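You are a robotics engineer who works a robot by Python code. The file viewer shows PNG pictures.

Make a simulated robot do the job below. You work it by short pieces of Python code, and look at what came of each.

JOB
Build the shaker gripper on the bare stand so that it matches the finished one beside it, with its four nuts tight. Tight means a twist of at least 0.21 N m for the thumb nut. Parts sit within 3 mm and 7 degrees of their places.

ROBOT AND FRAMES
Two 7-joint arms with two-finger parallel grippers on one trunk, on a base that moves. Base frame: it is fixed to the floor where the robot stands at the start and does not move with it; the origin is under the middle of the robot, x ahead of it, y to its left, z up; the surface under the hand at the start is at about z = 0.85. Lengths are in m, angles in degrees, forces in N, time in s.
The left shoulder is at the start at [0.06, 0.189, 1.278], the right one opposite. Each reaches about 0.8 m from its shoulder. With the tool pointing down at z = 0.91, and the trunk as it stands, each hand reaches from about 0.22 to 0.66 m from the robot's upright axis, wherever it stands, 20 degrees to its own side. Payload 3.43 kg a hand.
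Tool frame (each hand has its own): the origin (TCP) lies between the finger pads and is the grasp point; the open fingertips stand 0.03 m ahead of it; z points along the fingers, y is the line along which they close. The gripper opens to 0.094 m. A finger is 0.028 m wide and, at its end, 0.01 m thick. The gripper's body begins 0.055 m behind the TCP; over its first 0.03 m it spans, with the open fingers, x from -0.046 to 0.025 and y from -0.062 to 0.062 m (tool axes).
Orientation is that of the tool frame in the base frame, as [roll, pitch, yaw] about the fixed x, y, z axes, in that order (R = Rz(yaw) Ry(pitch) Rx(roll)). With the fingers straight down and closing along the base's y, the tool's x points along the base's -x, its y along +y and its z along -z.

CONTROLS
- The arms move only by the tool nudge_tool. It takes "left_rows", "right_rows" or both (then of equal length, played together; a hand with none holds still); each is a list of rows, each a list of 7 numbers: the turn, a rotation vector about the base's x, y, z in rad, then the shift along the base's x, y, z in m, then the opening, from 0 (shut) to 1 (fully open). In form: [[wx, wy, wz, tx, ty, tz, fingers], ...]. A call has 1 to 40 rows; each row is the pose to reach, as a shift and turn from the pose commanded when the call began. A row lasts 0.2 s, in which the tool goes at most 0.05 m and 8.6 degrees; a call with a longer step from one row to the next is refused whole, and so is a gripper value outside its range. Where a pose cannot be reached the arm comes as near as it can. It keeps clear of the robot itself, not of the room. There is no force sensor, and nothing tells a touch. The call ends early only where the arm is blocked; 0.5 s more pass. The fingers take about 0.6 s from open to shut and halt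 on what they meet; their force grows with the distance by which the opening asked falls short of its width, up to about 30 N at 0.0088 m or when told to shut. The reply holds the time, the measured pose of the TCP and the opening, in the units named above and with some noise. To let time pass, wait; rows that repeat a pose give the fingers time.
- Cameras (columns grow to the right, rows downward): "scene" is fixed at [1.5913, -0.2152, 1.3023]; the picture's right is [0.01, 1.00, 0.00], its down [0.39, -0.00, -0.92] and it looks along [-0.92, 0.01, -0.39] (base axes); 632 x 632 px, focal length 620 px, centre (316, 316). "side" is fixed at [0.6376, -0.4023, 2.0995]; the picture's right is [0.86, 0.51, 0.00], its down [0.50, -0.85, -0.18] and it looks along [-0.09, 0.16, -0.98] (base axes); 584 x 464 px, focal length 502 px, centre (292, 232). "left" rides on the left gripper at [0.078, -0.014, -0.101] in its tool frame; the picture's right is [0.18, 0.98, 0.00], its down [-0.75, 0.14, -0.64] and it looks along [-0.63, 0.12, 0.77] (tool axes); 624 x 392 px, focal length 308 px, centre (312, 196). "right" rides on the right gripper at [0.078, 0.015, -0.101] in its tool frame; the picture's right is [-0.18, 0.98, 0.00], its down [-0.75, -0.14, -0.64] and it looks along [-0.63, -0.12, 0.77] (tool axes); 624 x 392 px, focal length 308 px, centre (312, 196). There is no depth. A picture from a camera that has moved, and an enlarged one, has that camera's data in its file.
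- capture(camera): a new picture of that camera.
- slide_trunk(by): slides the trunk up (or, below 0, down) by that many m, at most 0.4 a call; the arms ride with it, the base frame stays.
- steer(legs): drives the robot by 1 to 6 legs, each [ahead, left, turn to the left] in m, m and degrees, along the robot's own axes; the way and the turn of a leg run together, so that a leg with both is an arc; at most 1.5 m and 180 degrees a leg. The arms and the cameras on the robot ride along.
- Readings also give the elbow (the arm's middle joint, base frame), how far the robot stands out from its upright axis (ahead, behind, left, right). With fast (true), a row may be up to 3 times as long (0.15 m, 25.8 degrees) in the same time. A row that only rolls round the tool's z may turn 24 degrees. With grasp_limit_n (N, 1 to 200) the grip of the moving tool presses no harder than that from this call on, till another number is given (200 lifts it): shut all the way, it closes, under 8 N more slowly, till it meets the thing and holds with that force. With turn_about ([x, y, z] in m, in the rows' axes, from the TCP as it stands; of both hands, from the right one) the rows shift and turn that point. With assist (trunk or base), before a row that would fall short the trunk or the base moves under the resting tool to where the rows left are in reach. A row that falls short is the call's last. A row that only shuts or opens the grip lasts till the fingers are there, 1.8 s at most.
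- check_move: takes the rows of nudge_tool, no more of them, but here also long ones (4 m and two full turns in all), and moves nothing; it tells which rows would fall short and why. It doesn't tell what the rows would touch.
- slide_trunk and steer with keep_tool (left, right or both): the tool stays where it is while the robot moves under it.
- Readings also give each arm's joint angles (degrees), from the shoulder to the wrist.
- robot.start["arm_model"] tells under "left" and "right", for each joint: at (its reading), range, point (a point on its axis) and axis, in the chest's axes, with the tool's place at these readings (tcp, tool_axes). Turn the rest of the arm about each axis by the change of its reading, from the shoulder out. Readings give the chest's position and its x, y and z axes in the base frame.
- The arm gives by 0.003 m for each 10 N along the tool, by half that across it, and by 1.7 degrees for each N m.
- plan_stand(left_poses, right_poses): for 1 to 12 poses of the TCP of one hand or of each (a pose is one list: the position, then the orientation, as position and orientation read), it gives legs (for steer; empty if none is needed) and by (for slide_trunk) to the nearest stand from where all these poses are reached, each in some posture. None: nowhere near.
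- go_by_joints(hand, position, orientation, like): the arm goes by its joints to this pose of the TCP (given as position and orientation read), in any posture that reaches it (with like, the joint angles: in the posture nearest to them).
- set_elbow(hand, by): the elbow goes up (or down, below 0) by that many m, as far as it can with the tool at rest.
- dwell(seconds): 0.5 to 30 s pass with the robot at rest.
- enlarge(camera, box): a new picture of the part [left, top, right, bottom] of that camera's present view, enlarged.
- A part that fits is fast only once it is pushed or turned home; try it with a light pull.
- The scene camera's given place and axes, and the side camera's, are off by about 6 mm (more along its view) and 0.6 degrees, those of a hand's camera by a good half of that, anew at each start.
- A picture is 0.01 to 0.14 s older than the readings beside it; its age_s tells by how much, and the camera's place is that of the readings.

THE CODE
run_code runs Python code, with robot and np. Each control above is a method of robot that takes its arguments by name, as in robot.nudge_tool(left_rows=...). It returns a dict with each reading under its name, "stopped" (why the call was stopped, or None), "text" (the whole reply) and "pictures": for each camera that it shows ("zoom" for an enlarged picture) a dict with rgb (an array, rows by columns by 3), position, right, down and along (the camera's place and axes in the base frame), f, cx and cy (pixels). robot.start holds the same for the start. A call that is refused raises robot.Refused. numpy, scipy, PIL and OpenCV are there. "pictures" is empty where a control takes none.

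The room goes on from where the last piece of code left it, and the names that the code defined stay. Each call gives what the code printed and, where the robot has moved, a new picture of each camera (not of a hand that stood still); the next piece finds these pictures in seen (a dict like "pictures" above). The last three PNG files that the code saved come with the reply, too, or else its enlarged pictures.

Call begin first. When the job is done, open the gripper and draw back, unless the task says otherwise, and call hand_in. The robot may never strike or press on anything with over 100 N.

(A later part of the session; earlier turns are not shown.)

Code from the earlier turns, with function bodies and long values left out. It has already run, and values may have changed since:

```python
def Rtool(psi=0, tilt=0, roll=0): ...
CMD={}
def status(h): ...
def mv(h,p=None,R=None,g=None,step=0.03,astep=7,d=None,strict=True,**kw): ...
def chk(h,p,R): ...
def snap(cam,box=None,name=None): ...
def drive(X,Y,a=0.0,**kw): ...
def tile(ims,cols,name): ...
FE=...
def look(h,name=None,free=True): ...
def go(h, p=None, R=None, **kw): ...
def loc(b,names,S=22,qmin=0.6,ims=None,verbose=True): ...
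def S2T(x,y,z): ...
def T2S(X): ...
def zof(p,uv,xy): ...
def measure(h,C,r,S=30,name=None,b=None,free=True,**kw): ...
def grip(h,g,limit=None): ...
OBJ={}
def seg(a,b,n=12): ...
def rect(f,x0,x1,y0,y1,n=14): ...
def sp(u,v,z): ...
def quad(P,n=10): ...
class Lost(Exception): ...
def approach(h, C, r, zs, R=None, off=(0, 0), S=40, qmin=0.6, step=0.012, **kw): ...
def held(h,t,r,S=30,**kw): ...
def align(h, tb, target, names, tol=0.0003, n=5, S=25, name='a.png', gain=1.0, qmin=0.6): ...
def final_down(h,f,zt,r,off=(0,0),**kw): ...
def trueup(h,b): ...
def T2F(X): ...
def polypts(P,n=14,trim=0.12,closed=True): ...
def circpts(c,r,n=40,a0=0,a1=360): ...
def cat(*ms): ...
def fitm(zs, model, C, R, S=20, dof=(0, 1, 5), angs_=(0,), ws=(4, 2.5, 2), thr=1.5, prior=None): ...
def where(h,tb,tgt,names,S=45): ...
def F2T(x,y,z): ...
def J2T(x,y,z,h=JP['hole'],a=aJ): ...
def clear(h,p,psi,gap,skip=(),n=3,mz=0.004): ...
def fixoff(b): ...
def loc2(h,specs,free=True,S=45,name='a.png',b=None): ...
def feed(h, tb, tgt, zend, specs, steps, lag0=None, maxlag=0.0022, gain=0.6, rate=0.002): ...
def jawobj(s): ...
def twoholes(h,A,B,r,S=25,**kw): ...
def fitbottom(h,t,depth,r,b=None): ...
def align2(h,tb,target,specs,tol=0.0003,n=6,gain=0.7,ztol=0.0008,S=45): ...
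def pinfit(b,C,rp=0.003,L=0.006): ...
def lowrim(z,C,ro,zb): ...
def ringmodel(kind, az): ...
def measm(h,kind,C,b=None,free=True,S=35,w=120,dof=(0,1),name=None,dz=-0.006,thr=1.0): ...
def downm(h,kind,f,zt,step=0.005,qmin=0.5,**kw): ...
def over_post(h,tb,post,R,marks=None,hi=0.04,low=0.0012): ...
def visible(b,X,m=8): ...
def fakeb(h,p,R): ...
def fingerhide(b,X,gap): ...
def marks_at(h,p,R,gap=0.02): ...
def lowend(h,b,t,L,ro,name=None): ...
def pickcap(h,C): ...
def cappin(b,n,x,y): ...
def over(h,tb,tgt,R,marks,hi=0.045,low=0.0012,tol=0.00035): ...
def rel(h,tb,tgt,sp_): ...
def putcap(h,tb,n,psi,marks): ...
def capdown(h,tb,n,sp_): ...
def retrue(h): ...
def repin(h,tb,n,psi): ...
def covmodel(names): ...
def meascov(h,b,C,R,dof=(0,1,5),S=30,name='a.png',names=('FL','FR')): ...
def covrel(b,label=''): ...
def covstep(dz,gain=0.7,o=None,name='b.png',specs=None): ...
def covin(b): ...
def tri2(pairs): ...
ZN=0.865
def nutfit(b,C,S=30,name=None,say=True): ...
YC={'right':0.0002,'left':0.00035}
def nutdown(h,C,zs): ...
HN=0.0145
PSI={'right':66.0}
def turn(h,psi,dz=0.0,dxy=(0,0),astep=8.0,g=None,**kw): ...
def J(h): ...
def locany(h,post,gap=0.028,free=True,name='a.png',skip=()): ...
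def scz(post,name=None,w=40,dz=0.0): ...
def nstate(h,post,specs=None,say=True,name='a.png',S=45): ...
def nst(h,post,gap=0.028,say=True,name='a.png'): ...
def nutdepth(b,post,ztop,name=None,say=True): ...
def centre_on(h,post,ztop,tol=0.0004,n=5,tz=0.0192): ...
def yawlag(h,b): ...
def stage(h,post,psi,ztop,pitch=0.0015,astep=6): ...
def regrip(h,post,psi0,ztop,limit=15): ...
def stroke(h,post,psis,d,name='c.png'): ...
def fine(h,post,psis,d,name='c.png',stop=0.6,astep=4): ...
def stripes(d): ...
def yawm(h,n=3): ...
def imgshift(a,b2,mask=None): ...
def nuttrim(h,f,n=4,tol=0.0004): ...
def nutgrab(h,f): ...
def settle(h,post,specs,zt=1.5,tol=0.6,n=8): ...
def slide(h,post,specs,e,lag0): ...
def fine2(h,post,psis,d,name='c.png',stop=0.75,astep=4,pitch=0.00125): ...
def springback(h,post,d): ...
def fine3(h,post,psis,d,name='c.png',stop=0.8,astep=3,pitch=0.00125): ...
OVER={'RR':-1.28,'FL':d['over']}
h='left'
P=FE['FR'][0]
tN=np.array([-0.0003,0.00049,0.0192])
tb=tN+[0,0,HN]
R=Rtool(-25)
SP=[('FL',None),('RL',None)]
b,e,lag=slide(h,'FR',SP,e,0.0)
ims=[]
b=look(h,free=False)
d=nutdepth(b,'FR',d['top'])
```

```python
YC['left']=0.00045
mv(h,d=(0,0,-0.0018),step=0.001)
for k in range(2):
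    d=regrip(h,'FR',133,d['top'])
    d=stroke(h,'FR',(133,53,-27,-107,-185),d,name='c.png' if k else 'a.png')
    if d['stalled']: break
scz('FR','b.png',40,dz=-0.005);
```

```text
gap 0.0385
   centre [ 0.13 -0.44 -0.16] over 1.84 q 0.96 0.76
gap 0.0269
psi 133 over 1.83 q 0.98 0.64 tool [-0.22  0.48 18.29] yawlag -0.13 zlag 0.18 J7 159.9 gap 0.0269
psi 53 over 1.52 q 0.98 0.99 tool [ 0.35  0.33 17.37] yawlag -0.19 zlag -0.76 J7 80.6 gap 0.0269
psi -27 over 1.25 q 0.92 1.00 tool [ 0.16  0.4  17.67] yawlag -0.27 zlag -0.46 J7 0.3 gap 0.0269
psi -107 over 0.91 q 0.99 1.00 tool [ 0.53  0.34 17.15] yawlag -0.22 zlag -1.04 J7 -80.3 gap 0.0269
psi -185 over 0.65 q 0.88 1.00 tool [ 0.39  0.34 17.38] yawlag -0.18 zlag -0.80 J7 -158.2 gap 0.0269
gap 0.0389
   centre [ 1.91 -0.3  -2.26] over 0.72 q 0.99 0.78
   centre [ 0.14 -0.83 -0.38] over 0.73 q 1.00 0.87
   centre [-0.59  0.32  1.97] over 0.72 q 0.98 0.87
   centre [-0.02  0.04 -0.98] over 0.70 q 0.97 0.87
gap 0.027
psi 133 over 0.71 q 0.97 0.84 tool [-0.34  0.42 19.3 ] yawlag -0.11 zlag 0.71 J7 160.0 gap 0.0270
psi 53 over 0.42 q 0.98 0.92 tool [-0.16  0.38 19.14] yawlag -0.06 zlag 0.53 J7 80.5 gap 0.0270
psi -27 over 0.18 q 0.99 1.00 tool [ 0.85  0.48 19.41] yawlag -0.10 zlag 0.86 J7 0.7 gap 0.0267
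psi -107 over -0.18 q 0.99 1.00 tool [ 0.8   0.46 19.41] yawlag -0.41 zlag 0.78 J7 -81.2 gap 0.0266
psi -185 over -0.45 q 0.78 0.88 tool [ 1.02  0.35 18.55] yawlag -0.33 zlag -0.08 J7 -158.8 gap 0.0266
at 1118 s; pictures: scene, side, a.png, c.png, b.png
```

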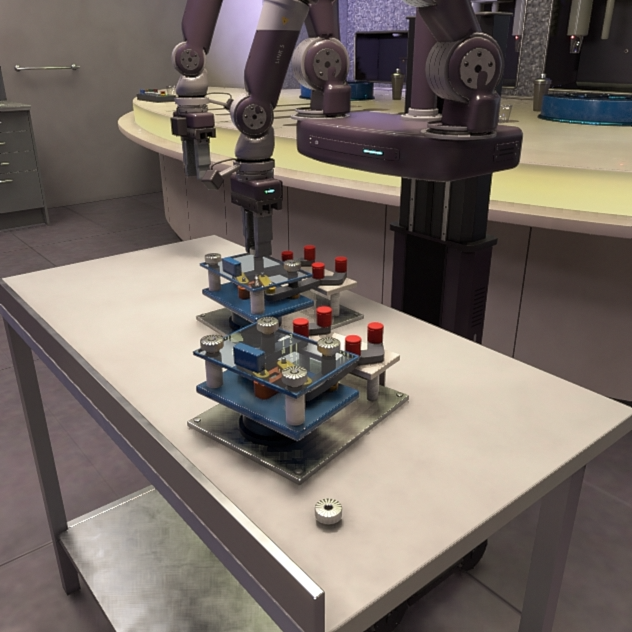

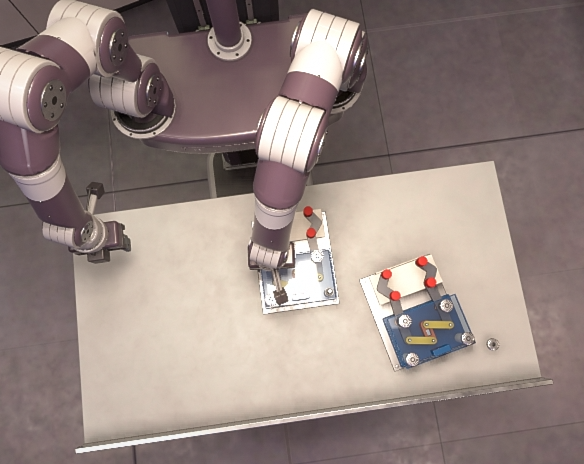

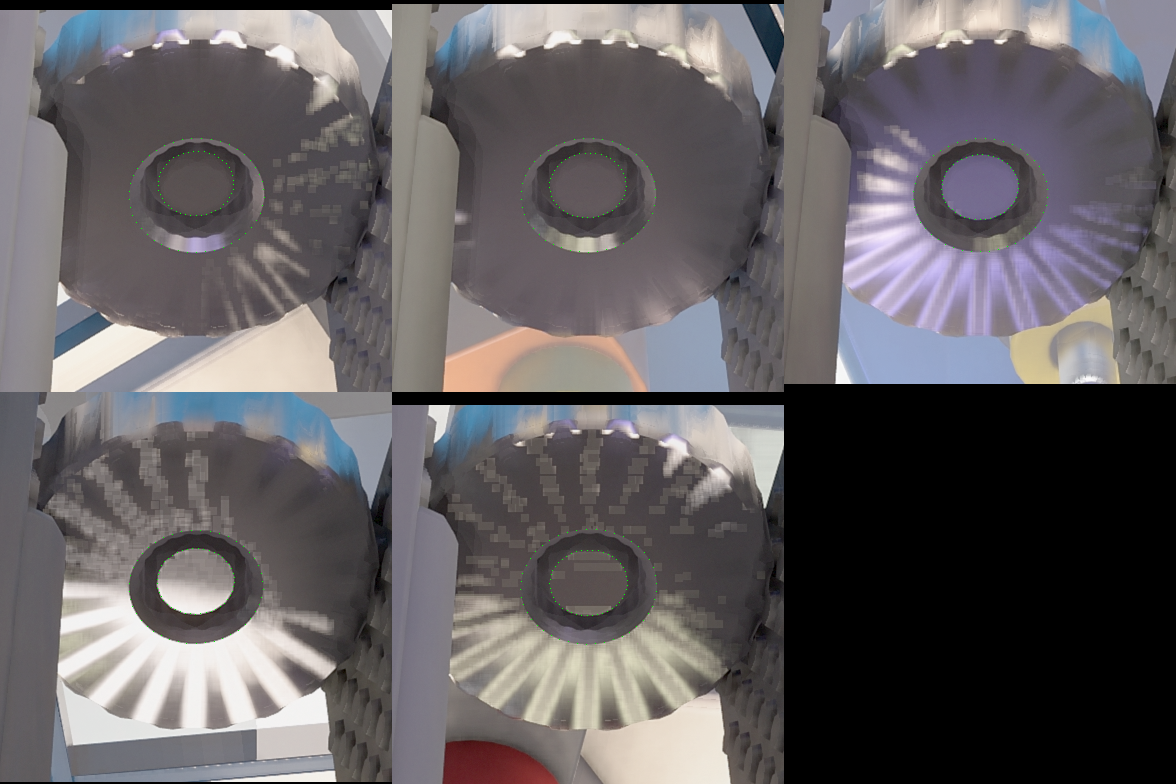

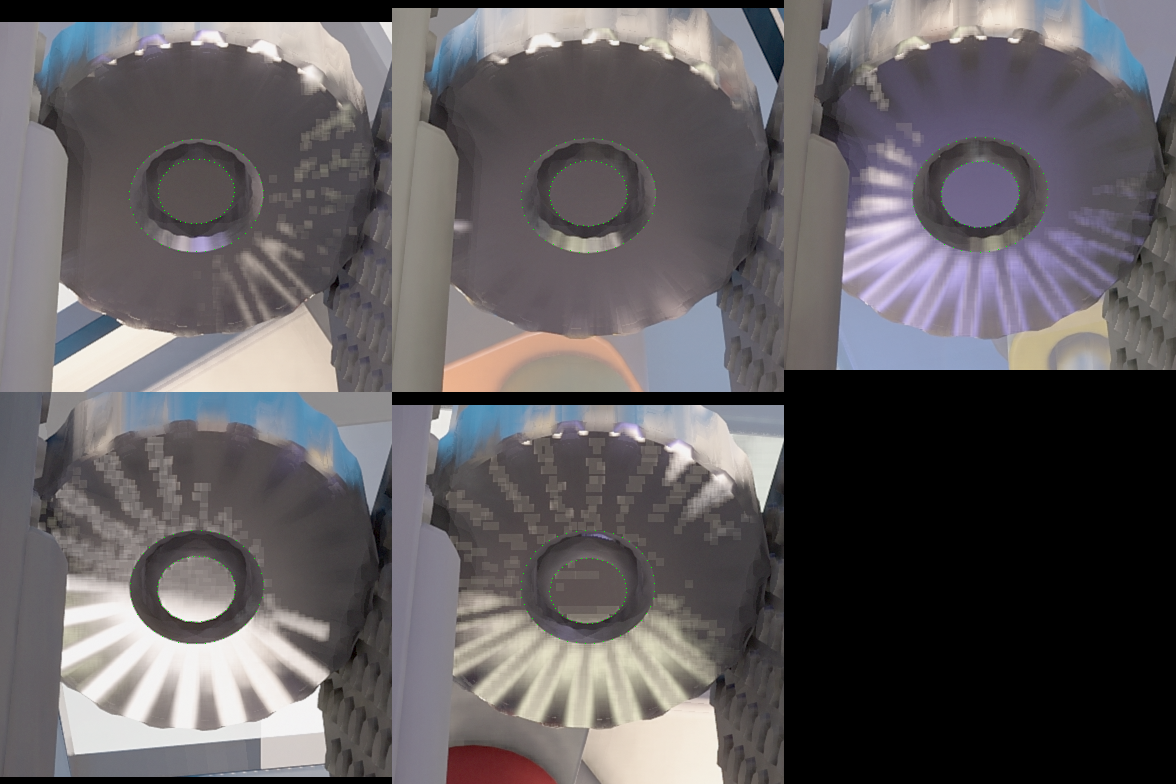

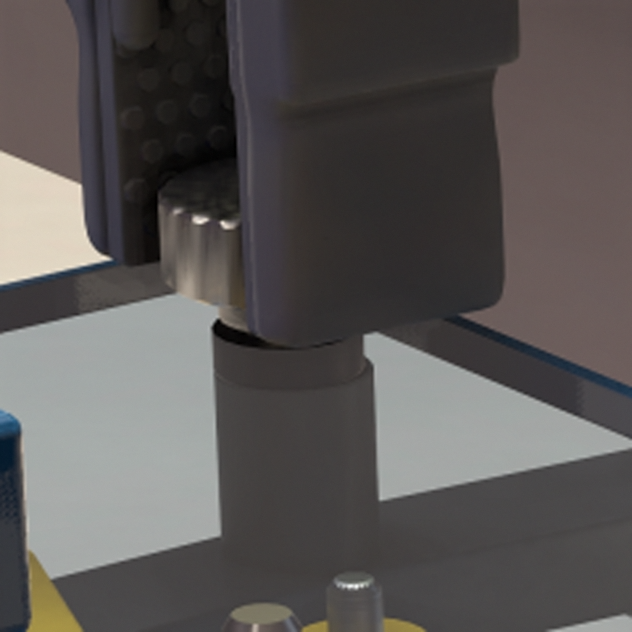

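```python
d=regrip(h,'FR',133,d['top'],limit=200)
d=fine3(h,'FR',[133,80,30,0,-25,-50,-70,-90,-110,-130,-150,-168,-185],d,stop=0.55,astep=4)
scz('FR','b.png',40,dz=-0.005);
```

```text
gap 0.0386
   centre [-0.88  0.3  -0.35] over -0.41 q 0.83 0.83
   centre [-0.44  0.22  0.37] over -0.40 q 0.91 0.80
gap 0.0268
psi 133 over -0.411 q 0.91 0.83 tool [ 0.09  0.35 18.79] yawlag -0.18 (mean4 -0.18) zlag -0.07 stripes 3.7 (1) gap 0.0268
psi 80 over -0.341 q 0.69 0.63 tool [-0.27  0.4  19.09] yawlag -0.27 (mean4 -0.23) zlag 0.48 stripes 4.6 (2) gap 0.0268
psi 30 over -0.489 q 0.68 0.73 tool [-0.64  0.48 19.7 ] yawlag -0.39 (mean4 -0.28) zlag 1.12 stripes 4.5 (0) gap 0.0268
psi 0 over -0.825 q 0.94 0.99 tool [-0.65  0.52 19.98] yawlag -0.23 (mean4 -0.27) zlag 1.17 stripes 13.1 (1) gap 0.0268
psi -25 over -0.912 q 0.99 1.00 tool [-0.08  0.39 19.12] yawlag 0.12 (mean4 -0.19) zlag 0.32 stripes 13.0 (3) gap 0.0268
psi -50 over -1.023 q 1.00 1.00 tool [-0.3   0.43 19.51] yawlag -0.12 (mean4 -0.15) zlag 0.67 stripes 13.5 (22) gap 0.0268
psi -70 over -1.075 q 1.00 1.00 tool [ 0.23  0.31 18.66] yawlag -0.11 (mean4 -0.08) zlag -0.16 stripes 13.4 (38) gap 0.0268
psi -90 over -1.164 q 1.00 1.00 tool [ 0.17  0.35 18.77] yawlag -0.02 (mean4 -0.03) zlag -0.07 stripes 13.3 (28) gap 0.0268
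psi -110 over -1.303 q 1.00 1.00 tool [ 0.18  0.35 18.79] yawlag -0.18 (mean4 -0.11) zlag -0.12 stripes 13.4 (19) gap 0.0268
psi -130 over -1.303 q 1.00 1.00 tool [-0.08  0.39 19.17] yawlag -0.20 (mean4 -0.13) zlag 0.33 stripes 13.4 (15) gap 0.0268
psi -150 over -1.377 q 0.86 0.88 tool [ 0.27  0.32 18.58] yawlag -0.31 (mean4 -0.18) zlag -0.26 stripes 13.0 (7) gap 0.0268
psi -168 over -1.374 q 0.69 0.81 tool [-0.11  0.39 19.12] yawlag -0.05 (mean4 -0.19) zlag 0.35 stripes 13.3 (7) gap 0.0268
psi -185 over -1.500 q 0.90 0.89 tool [ 0.04  0.38 18.99] yawlag -0.11 (mean4 -0.17) zlag 0.14 stripes 13.5 (11) gap 0.0268
at 1147 s; pictures: scene, side, c.png, b.png
```

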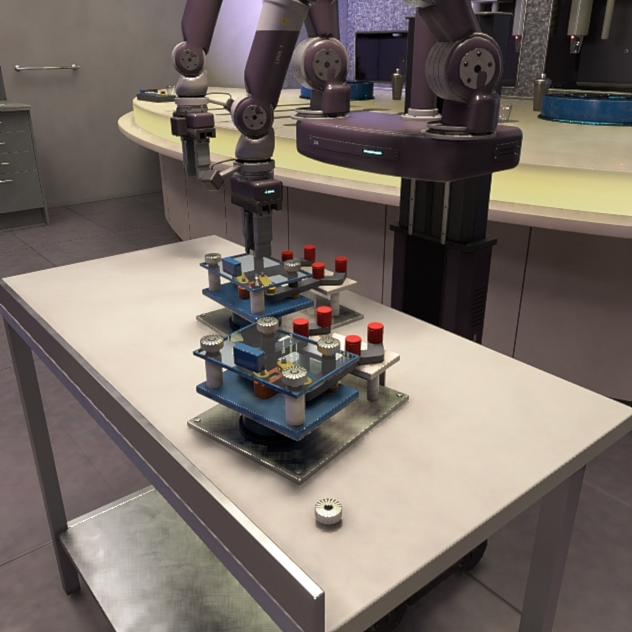

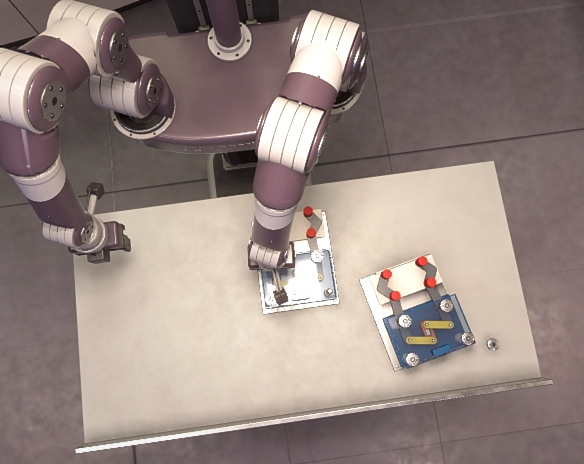

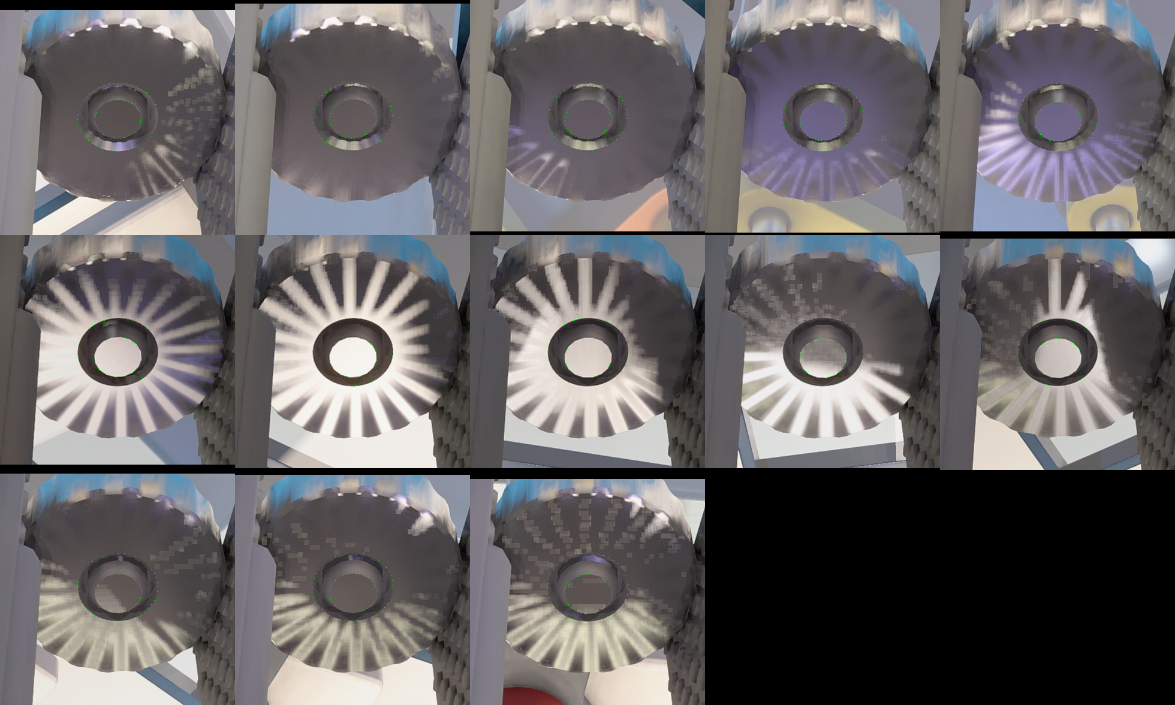

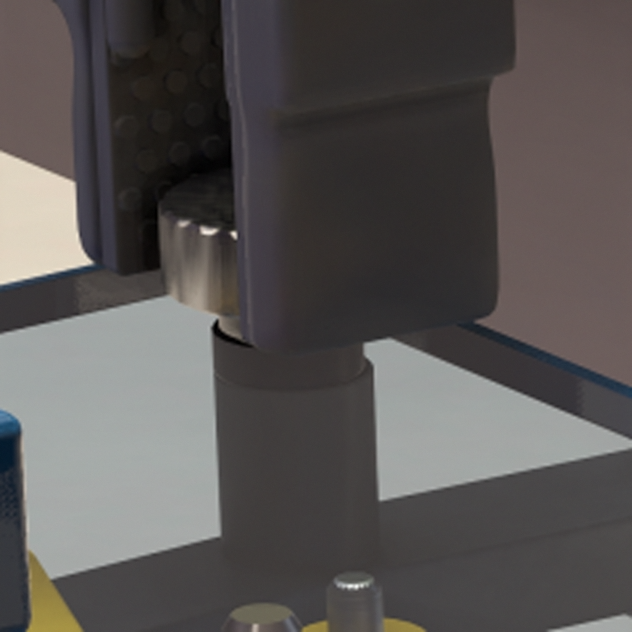

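```python
d=regrip(h,'FR',10,d['top'],limit=200)
d=fine3(h,'FR',list(range(10,-186,-13)),d,stop=0.55,astep=4)
scz('FR','b.png',40,dz=-0.005);
```

```text
gap 0.0388
   centre [ 0.29 -0.72 -1.26] over -1.41 q 0.92 0.89
   centre [-0.01 -0.79  0.4 ] over -1.41 q 0.92 0.90
   centre [-0.14 -1.1   0.42] over -1.43 q 0.91 0.91
   centre [-0.48  0.55  0.15] over -1.43 q 0.93 0.91
gap 0.0262
psi 10 over -1.413 q 0.91 0.90 tool [-0.01  0.35 18.42] yawlag -0.15 (mean4 -0.15) zlag -0.64 stripes 0.7 (1) gap 0.0262
psi -3 over -1.454 q 0.97 0.96 tool [-0.09  0.37 18.62] yawlag 0.23 (mean4 0.04) zlag -0.43 stripes 0.6 (2) gap 0.0262
psi -16 over -1.486 q 0.99 0.97 tool [-0.28  0.43 18.97] yawlag 0.07 (mean4 0.05) zlag -0.07 stripes 1.0 (2) gap 0.0262
psi -29 over -1.536 q 1.00 1.00 tool [-0.06  0.4  18.7 ] yawlag 0.02 (mean4 0.04) zlag -0.35 stripes 2.2 (7) gap 0.0262
psi -42 over -1.541 q 1.00 1.00 tool [ 0.23  0.34 18.34] yawlag 0.55 (mean4 0.21) zlag -0.67 stripes 2.7 (17) gap 0.0262
psi -55 over -1.580 q 1.00 1.00 tool [-0.08  0.42 19.05] yawlag 0.19 (mean4 0.21) zlag 0.05 stripes 3.6 (24) gap 0.0262
psi -68 over -1.597 q 1.00 1.00 tool [ 0.01  0.42 19.04] yawlag 0.21 (mean4 0.24) zlag 0.07 stripes 4.3 (37) gap 0.0262
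psi -81 over -1.630 q 1.00 1.00 tool [ 0.    0.43 19.25] yawlag 0.24 (mean4 0.30) zlag 0.30 stripes 5.6 (35) gap 0.0262
psi -94 over -1.667 q 1.00 1.00 tool [-0.1   0.49 19.67] yawlag 0.71 (mean4 0.34) zlag 0.72 stripes 6.2 (26) gap 0.0263
psi -107 over -1.699 q 1.00 0.94 tool [ 1.46  0.37 18.77] yawlag -0.03 (mean4 0.28) zlag -0.16 stripes 12.6 (21) gap 0.0268
psi -120 over -1.682 q 1.00 0.98 tool [ 1.94  0.23 18.05] yawlag -0.22 (mean4 0.18) zlag -0.83 stripes 7.5 (20) gap 0.0266
psi -133 over -1.664 q 0.96 1.00 tool [ 1.66  0.34 18.75] yawlag 0.33 (mean4 0.20) zlag -0.05 stripes 17.8 (12) gap 0.0264
psi -146 over -1.689 q 0.89 0.87 tool [ 1.04  0.42 19.07] yawlag 0.18 (mean4 0.07) zlag 0.28 stripes 4.2 (10) gap 0.0267
psi -159 over -1.652 q 0.87 0.86 tool [ 0.34  0.29 18.48] yawlag 0.23 (mean4 0.13) zlag -0.23 stripes 16.7 (7) gap 0.0268
psi -172 over -1.666 q 0.89 0.99 tool [ 0.34  0.27 18.49] yawlag 0.35 (mean4 0.27) zlag -0.18 stripes 10.7 (10) gap 0.0264
psi -185 over -1.661 q 0.80 0.92 tool [ 0.3   0.18 18.  ] yawlag 0.48 (mean4 0.31) zlag -0.63 stripes 3.2 (11) gap 0.0271
at 1172 s; pictures: scene, side, c.png, b.png
```

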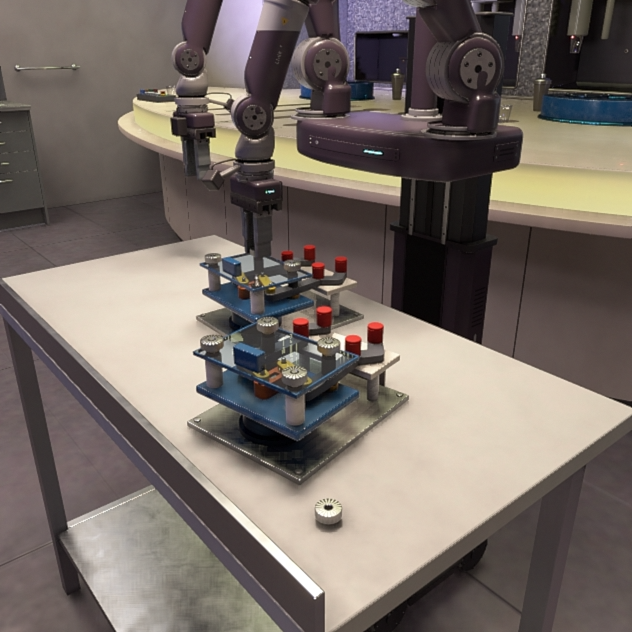

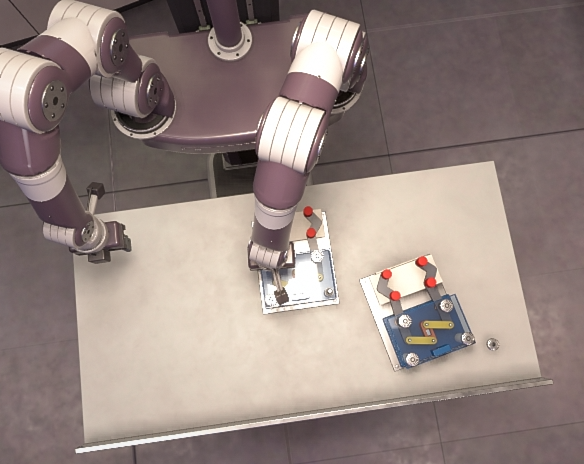

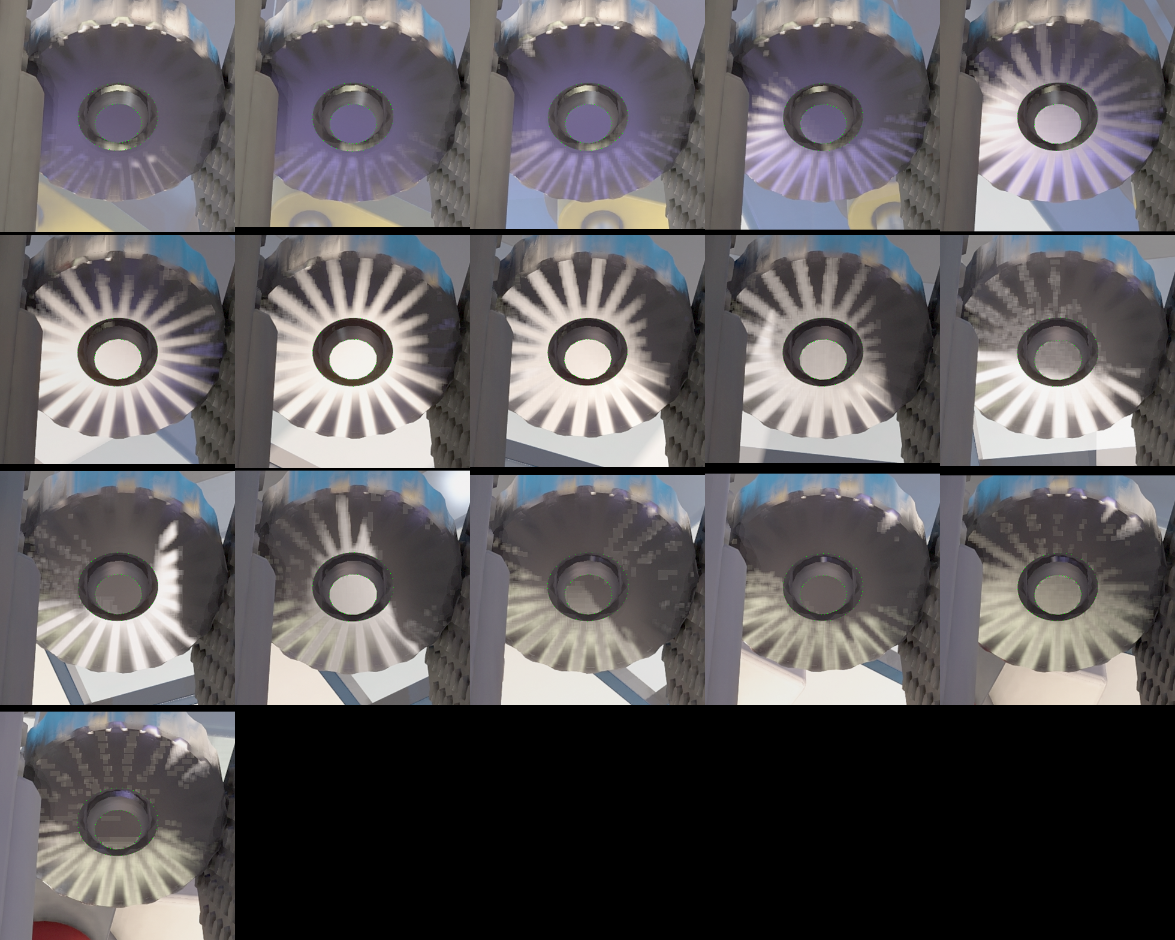

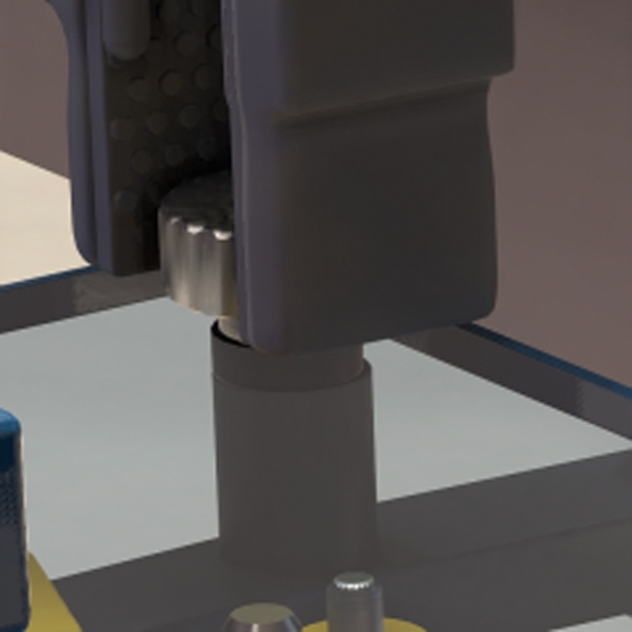

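```python
d=springback(h,'FR',d); OVER['FR']=d['over']
mv(h,d=(0,0,0.03),step=0.006); mv(h,d=(0,0,0.04),step=0.015)
OBJ['nutFR']=([FE['FR'][0][:2]],0.014,0.974)
turn(h,-30,astep=10)
grip(h,0.5)
go(h,np.array([0.62,0.45,1.06]),Rtool(-30))
drive(0.30,0.47); retrue('left')
N1=np.array([0.8285,0.7189,ZN])
for psi in (0,-30,-60,-78,-90,90,30):
    print(psi,clear(h,np.r_[N1[:2],0.884],psi,0.047,skip=('nut1',)))
R=Rtool(-78)
print(chk(h,np.r_[N1[:2],1.05],R),chk(h,np.r_[N1[:2],1.02],R),chk(h,np.r_[N1[:2],0.884],R)); status(h)
```

```text
gap 0.0388
FR lag loaded 0.48 free -0.36 spring-back 0.84 deg (J7 -1.4) -> 0.50 N m
nut top - tip -1.69 q 0.88 0.92 r 5.19 2.98 tool [-0.9  -0.93 20.41]
gap 0.0468
base [ 0.3027  0.4689 -0.1   ]
0 [(23.4, 'fin_top', 'body'), (24.5, 'fin_base', 'tip-'), (31.1, 'fin_top', 'fin-')]
-30 [(21.9, 'fin_base', 'tip-'), (23.4, 'fin_top', 'body'), (31.1, 'fin_top', 'fin-')]
-60 [(23.9, 'fin_top', 'box'), (26.7, 'fin_top', 'body'), (31.1, 'fin_base', 'tip-')]
-78 [(18.7, 'fin_top', 'box'), (39.8, 'fin_top', 'body'), (40.9, 'fin_base', 'tip-')]
-90 [(23.4, 'fin_top', 'box'), (44.0, 'lip', 'fin+'), (45.4, 'fin_top', 'body')]
90 [(7.8, 'fin_top', 'cam'), (44.0, 'lip', 'fin-'), (45.4, 'fin_top', 'body')]
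30 [(-1.0, 'fin_top', 'cam'), (24.8, 'fin_base', 'tip-'), (26.8, 'fin_top', 'body')]
every row is in reach every row is in reach every row is in reach
left t 1184.2 pos [0.7286 0.7168 1.0622] ang [-30.2  -0.1   0.2] gap 0.0468 err mm [-0.9  0.   0.2] J [9.2, 20.4, 32.7, 95.8, 0.0, 31.0, -39.5]
at 1184 s; pictures: scene, right, left, side, 3101_zoom.png
```

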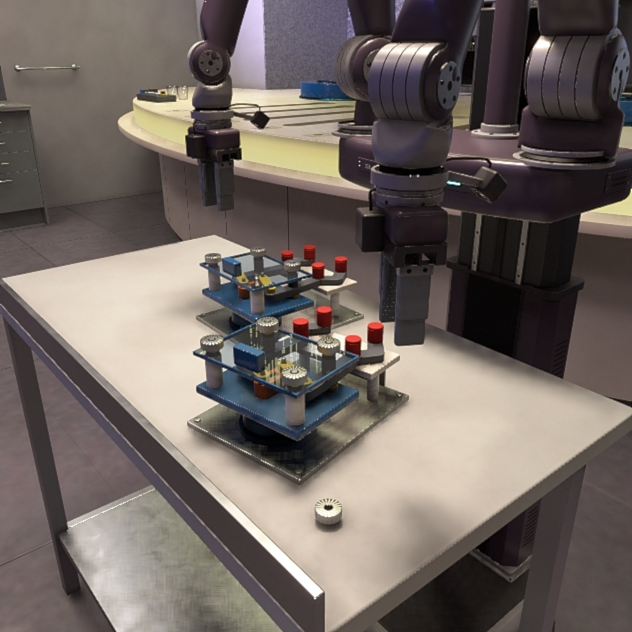

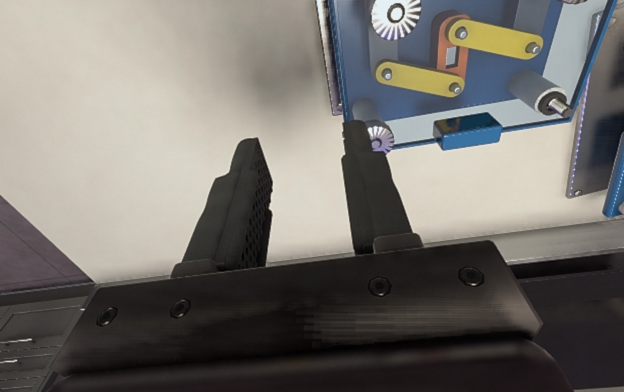

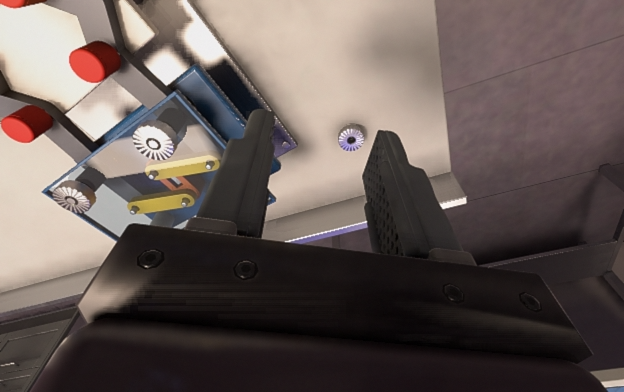

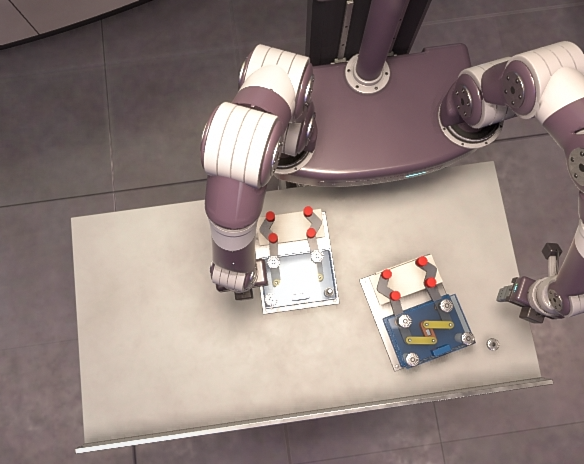

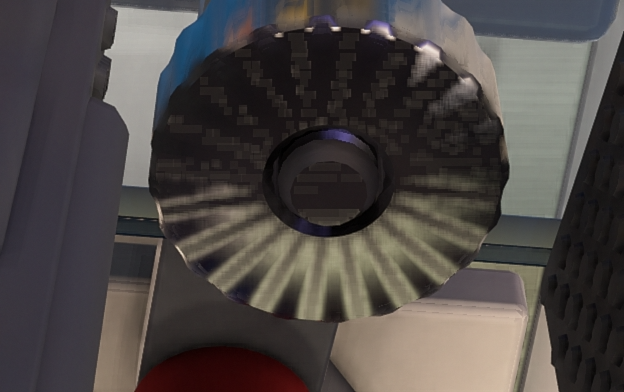

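```python
b=look(h); f=nutfit(b,N1,S=70); 
N1=f['C'].copy()
for psi in (-45,-90,-100,-110,-130):
    print(psi,clear(h,np.r_[N1[:2],0.884],psi,0.047,skip=('nut1',)))
R=Rtool(-95); PSI[h]=-95.0
go(h,np.r_[N1[:2],1.04],R,step=0.02)
go(h,np.r_[N1[:2],0.945],step=0.012)
b=look(h); f=nutfit(b,N1,S=60,name='a.png')
snap('side',[420,280,560,392],'b.png');
```

```text
nut C [827.82 721.29 865.  ] r 5.13 q 1.00 rms 0.22 tool [-82.72  52.9  197.06] by r [-84.95  53.89 201.29]
-45 [(22.1, 'fin_top', 'body'), (27.1, 'fin_base', 'tip-'), (33.6, 'fin_top', 'fin-')]
-90 [(25.8, 'fin_top', 'box'), (44.7, 'lip', 'fin+'), (47.8, 'fin_top', 'body')]
-100 [(27.9, 'fin_top', 'box'), (42.5, 'lip', 'fin+'), (47.6, 'lip', 'tip+')]
-110 [(27.7, 'fin_top', 'box'), (41.7, 'lip', 'fin+'), (46.1, 'fin_base', 'tip+')]
-130 [(21.1, 'fin_top', 'box'), (36.6, 'fin_base', 'tip+'), (42.4, 'fin_top', 'body')]
nut C [828.67 719.44 865.  ] r 5.17 q 1.00 rms 0.16 tool [-1.9   0.69 79.28] by r [-2.37  0.8  80.39]
at 1189 s; pictures: scene, left, side, a.png, b.png
```

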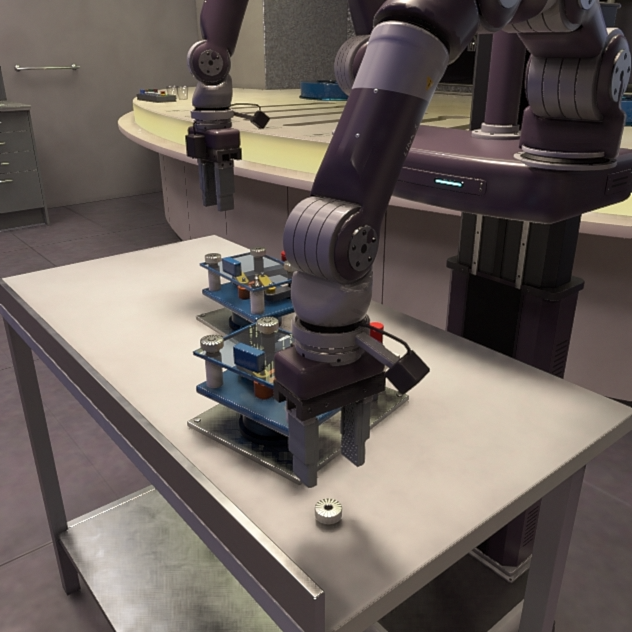

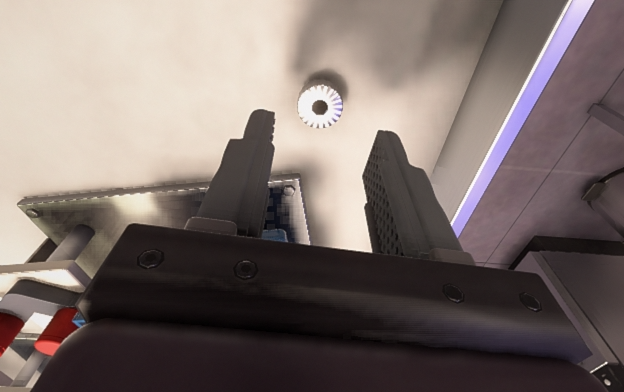

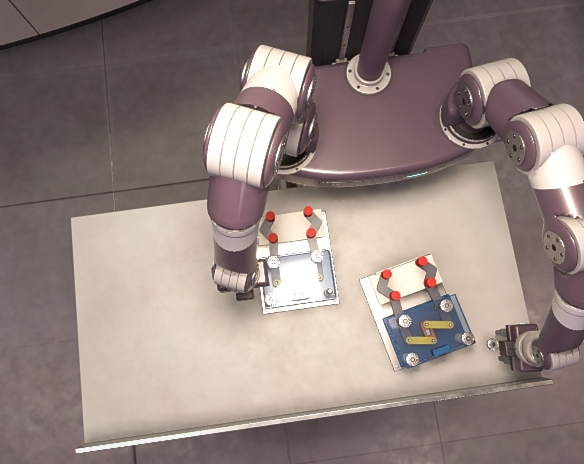

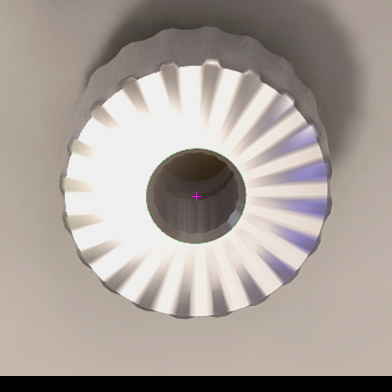

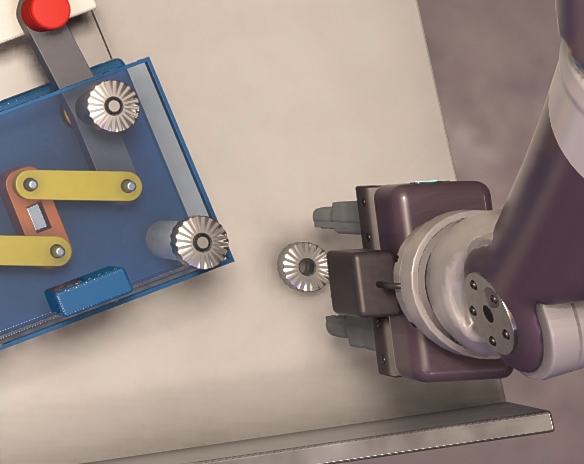

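```python
f=nutdown(h,f['C'],[0.92,0.903,0.892,0.884]); f=nuttrim(h,f); status(h)
snap('side',[420,280,560,392],'b.png');
```

```text
nut C [828.66 719.45 865.  ] r 5.17 q 1.00 rms 0.17 tool [-1.9   0.69 79.28] by r [-2.37  0.8  80.39]
nut C [827.72 719.24 865.  ] r 5.16 q 1.00 rms 0.16 tool [-1.22 -0.96 55.09] by r [-1.84 -0.83 56.36]
nut C [828.24 719.49 865.  ] r 5.19 q 1.00 rms 0.14 tool [ 0.46  1.74 38.42] by r [ 0.26  1.79 38.79]
nut C [828.03 719.36 865.  ] r 5.20 q 1.00 rms 0.16 tool [-0.33 -0.11 26.01] by r [-0.42 -0.09 26.16]
nut C [828.16 719.8  865.  ] r 5.17 q 1.00 rms 0.15 tool [-0.01  0.16 18.88] by r [-0.54  0.28 19.73]
left t 1192.4 pos [0.8281 0.7201 0.8835] ang [-95.  -0.   0.] gap 0.0468 err mm [ 1.1  1.8 -1.7] J [7.6, 63.1, 26.0, 60.0, 0.2, 30.9, -102.8]
at 1192 s; pictures: scene, left, side, a.png, b.png
```

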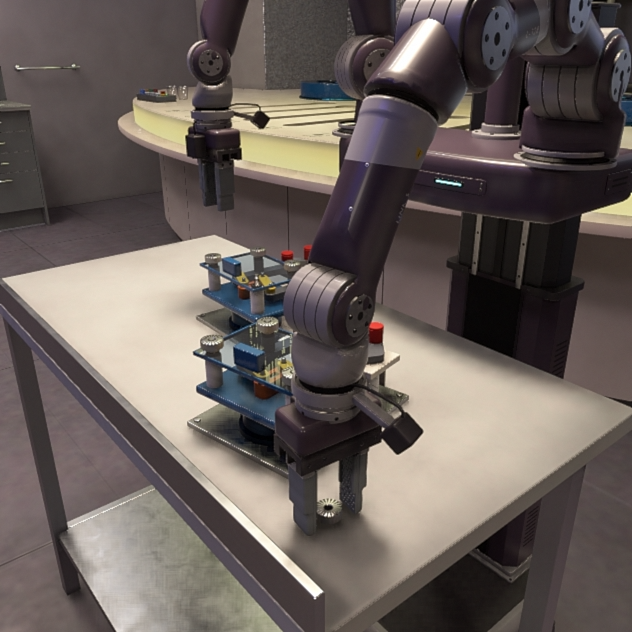

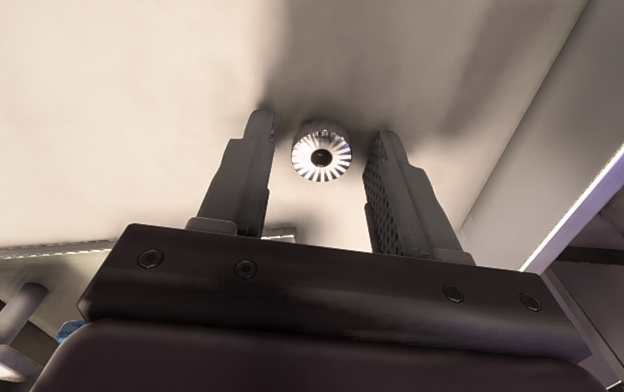

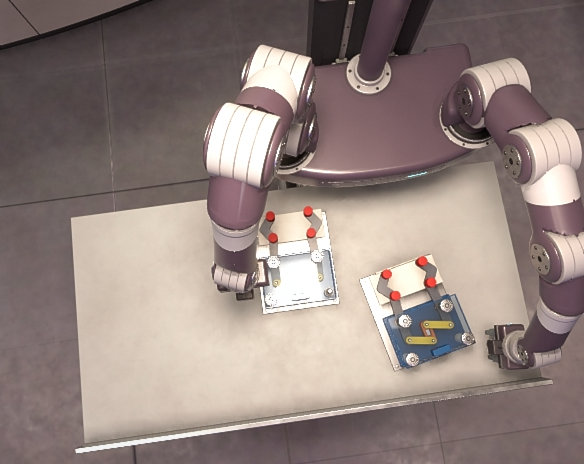

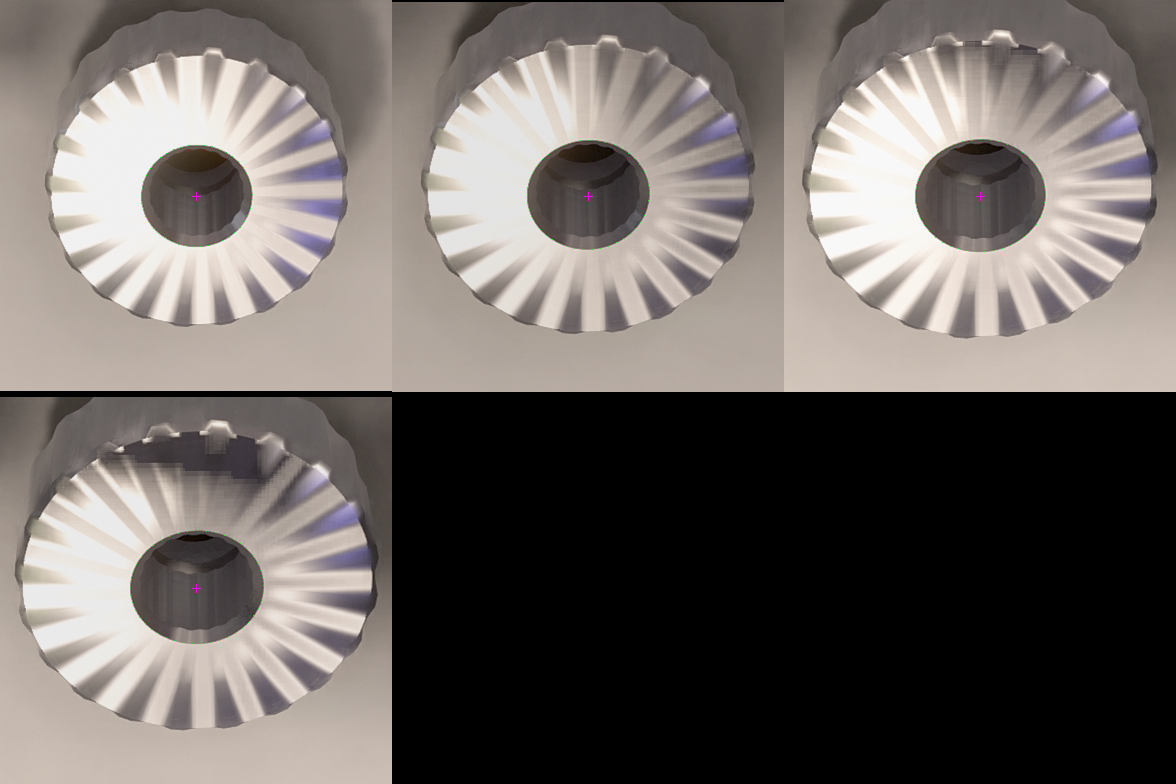

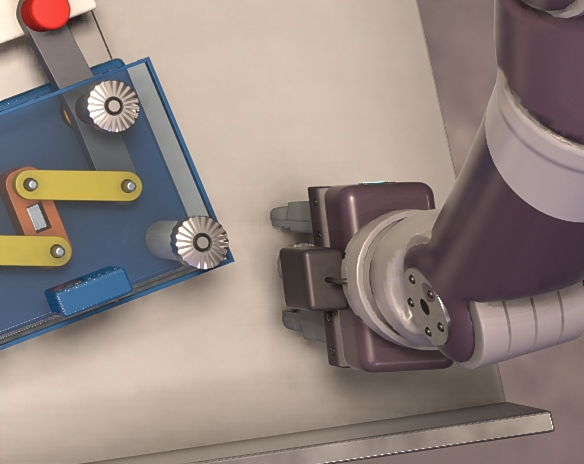

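```python
tN,f=nutgrab(h,f); tb=tN+[0,0,HN]; print(tN*1000)
OBJ.pop('nut1',None)
mv(h,d=(0,0,0.135),step=0.015)
go(h,np.array([0.75,0.70,1.06]),Rtool(-62),step=0.02); PSI[h]=-62.0
drive(0.21,0.21); retrue('left')
P=FE['RL'][0]
for psi in range(150,-190,-15):
    R=Rtool(psi); print(psi,[n for n in marks_at(h,P-R@tb,R,0.028) if n!='RL'],[n for n in marks_at(h,P-R@tb-[0,0,0.012],R,0.028) if n!='RL'])
status('right'); status('left')
```

```text
gap 0.0316
gap 0.0272
gap 0.0269
nut C [828.72 719.89 865.  ] r 5.17 q 1.00 rms 0.18 tool [ 0.32  0.43 19.18] by r [-0.14  0.53 19.93]
nut C [828.49 719.6  884.78] r 5.17 q 1.00 rms 0.19 tool [ 0.32  0.43 19.18] by r [-0.19  0.55 20.  ]
[ 0.3178  0.4319 19.1776]
base [0.2093 0.2057 0.4   ]
150 ['FR'] ['FR']
135 ['FR'] []
120 ['FL'] ['FL']
105 ['FL'] ['FL']
90 ['FL'] ['FL']
75 ['FL'] ['FL']
60 ['FL'] ['FL']
45 [] []
30 [] []
15 [] []
0 ['RR'] ['RR']
-15 ['RR'] ['RR']
-30 ['RR'] ['RR']
-45 ['FR'] ['FR']
-60 ['FL', 'FR'] ['FL', 'FR']
-75 ['FL'] ['FL']
-90 ['FL'] ['FL']
-105 ['FL'] ['FL']
-120 ['FL'] ['FL']
-135 [] []
-150 ['RR'] []
-165 ['RR'] ['RR']
-180 ['RR'] ['RR']
right t 1203.2 pos [ 0.5228 -0.0924  1.069 ] ang [ 0.8 -0.   0.2] gap 0.0383 err mm [0. 0. 0.] J [24.4, 3.9, 38.9, 116.2, 0.3, 21.1, -24.9]
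left t 1203.2 pos [0.6564 0.4441 1.0615] ang [-61.6  -0.   -0.3] gap 0.0269 err mm [-1.1  1.1  0.4] J [6.4, 23.2, 31.6, 91.9, 0.2, 33.5, -68.7]
at 1203 s; pictures: scene, right, left, side, a.png
```

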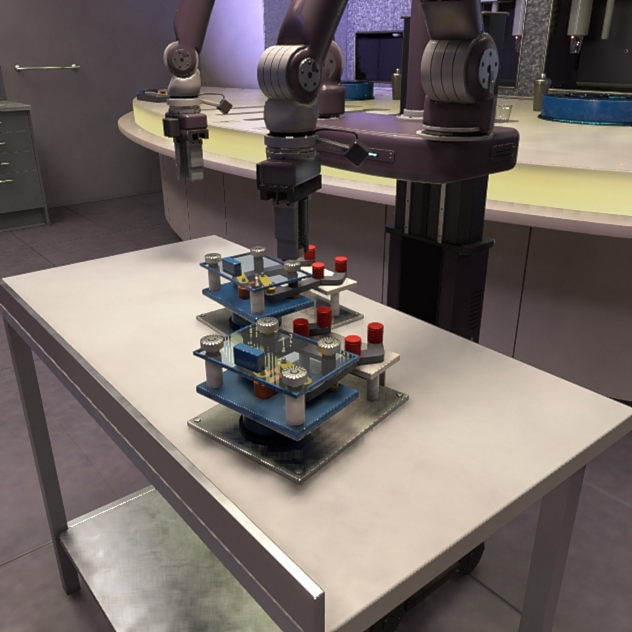

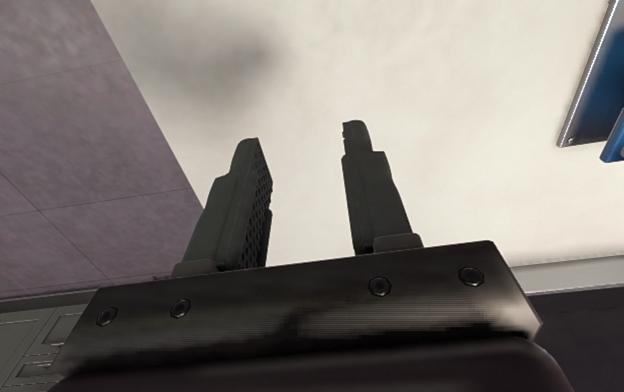

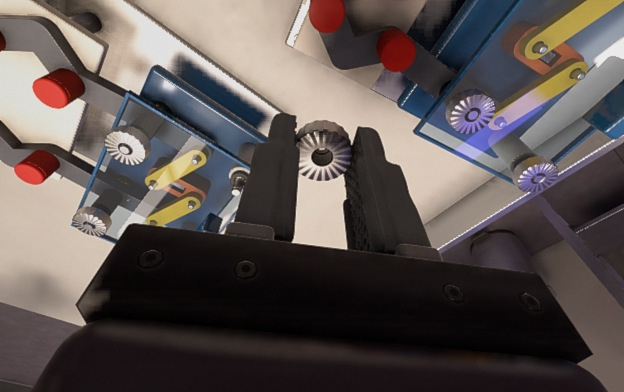

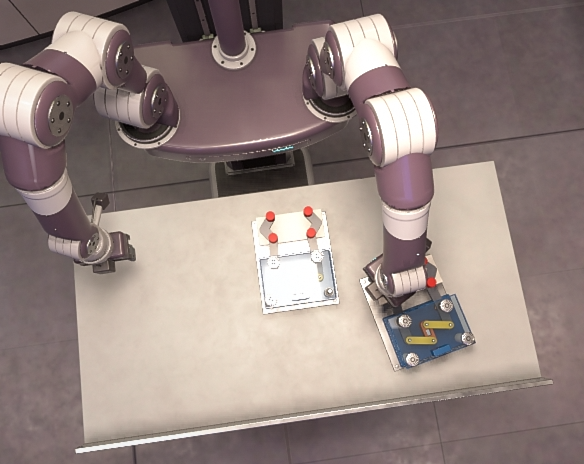

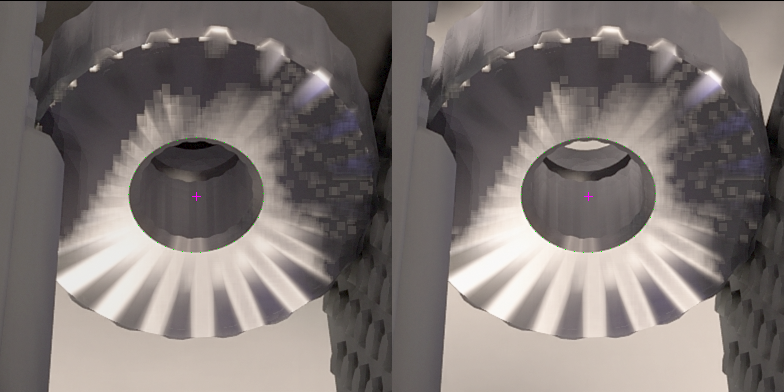

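```python
R=Rtool(-60); PSI[h]=-60.0
go(h,P+[0,0,0.045]-R@tb,R,step=0.015)
b=loc2(h,[('FL',None),('FR',None),('RL',None),('RR',None)],name='b.png'); trueup(h,b)
e=b['tcp']+b['Rt']@tb-P; print(np.round(e*1000,2)); status(h)
SP=[('FL',None),('FR',None)]
mv(h,d=(-e[0],-e[1],0.008-e[2]),step=0.007)
b,e,lag=nstate(h,'RL',SP)
mv(h,d=(-0.7e-3*e[0],-0.7e-3*e[1],(2.2-e[2])*1e-3),step=0.003)
b,e,lag0=settle(h,'RL',SP,zt=1.8)
scz('RL','c.png',50);
```

```text
loc2 ['FL', 'FR', 'RL', 'RR'] [-1.48 -0.68  0.22  0.03  0.01  0.02] 0.09 [-0.74 -0.54 44.32]
left t 1205.1 pos [0.653  0.3405 1.0505] ang [-60.1  -0.1  -0. ] gap 0.0269 err mm [ 1.   0.3 -0.9] J [-8.9, 23.6, 32.5, 92.4, -0.1, 31.5, -51.6]
bottom-tip [0.16 0.51 8.05] true-cmd [0.13 0.5  0.05] ang [-60.06  -0.08   0.02] J7 -51.6 ['FL', 'FR']
bottom-tip [-0.22  0.37  1.82] true-cmd [-0.12  0.71 -0.33] ang [-60.07  -0.11   0.01] J7 -51.7 ['FL', 'FR']
at 1207 s; pictures: scene, left, side, b.png, a.png, c.png
```

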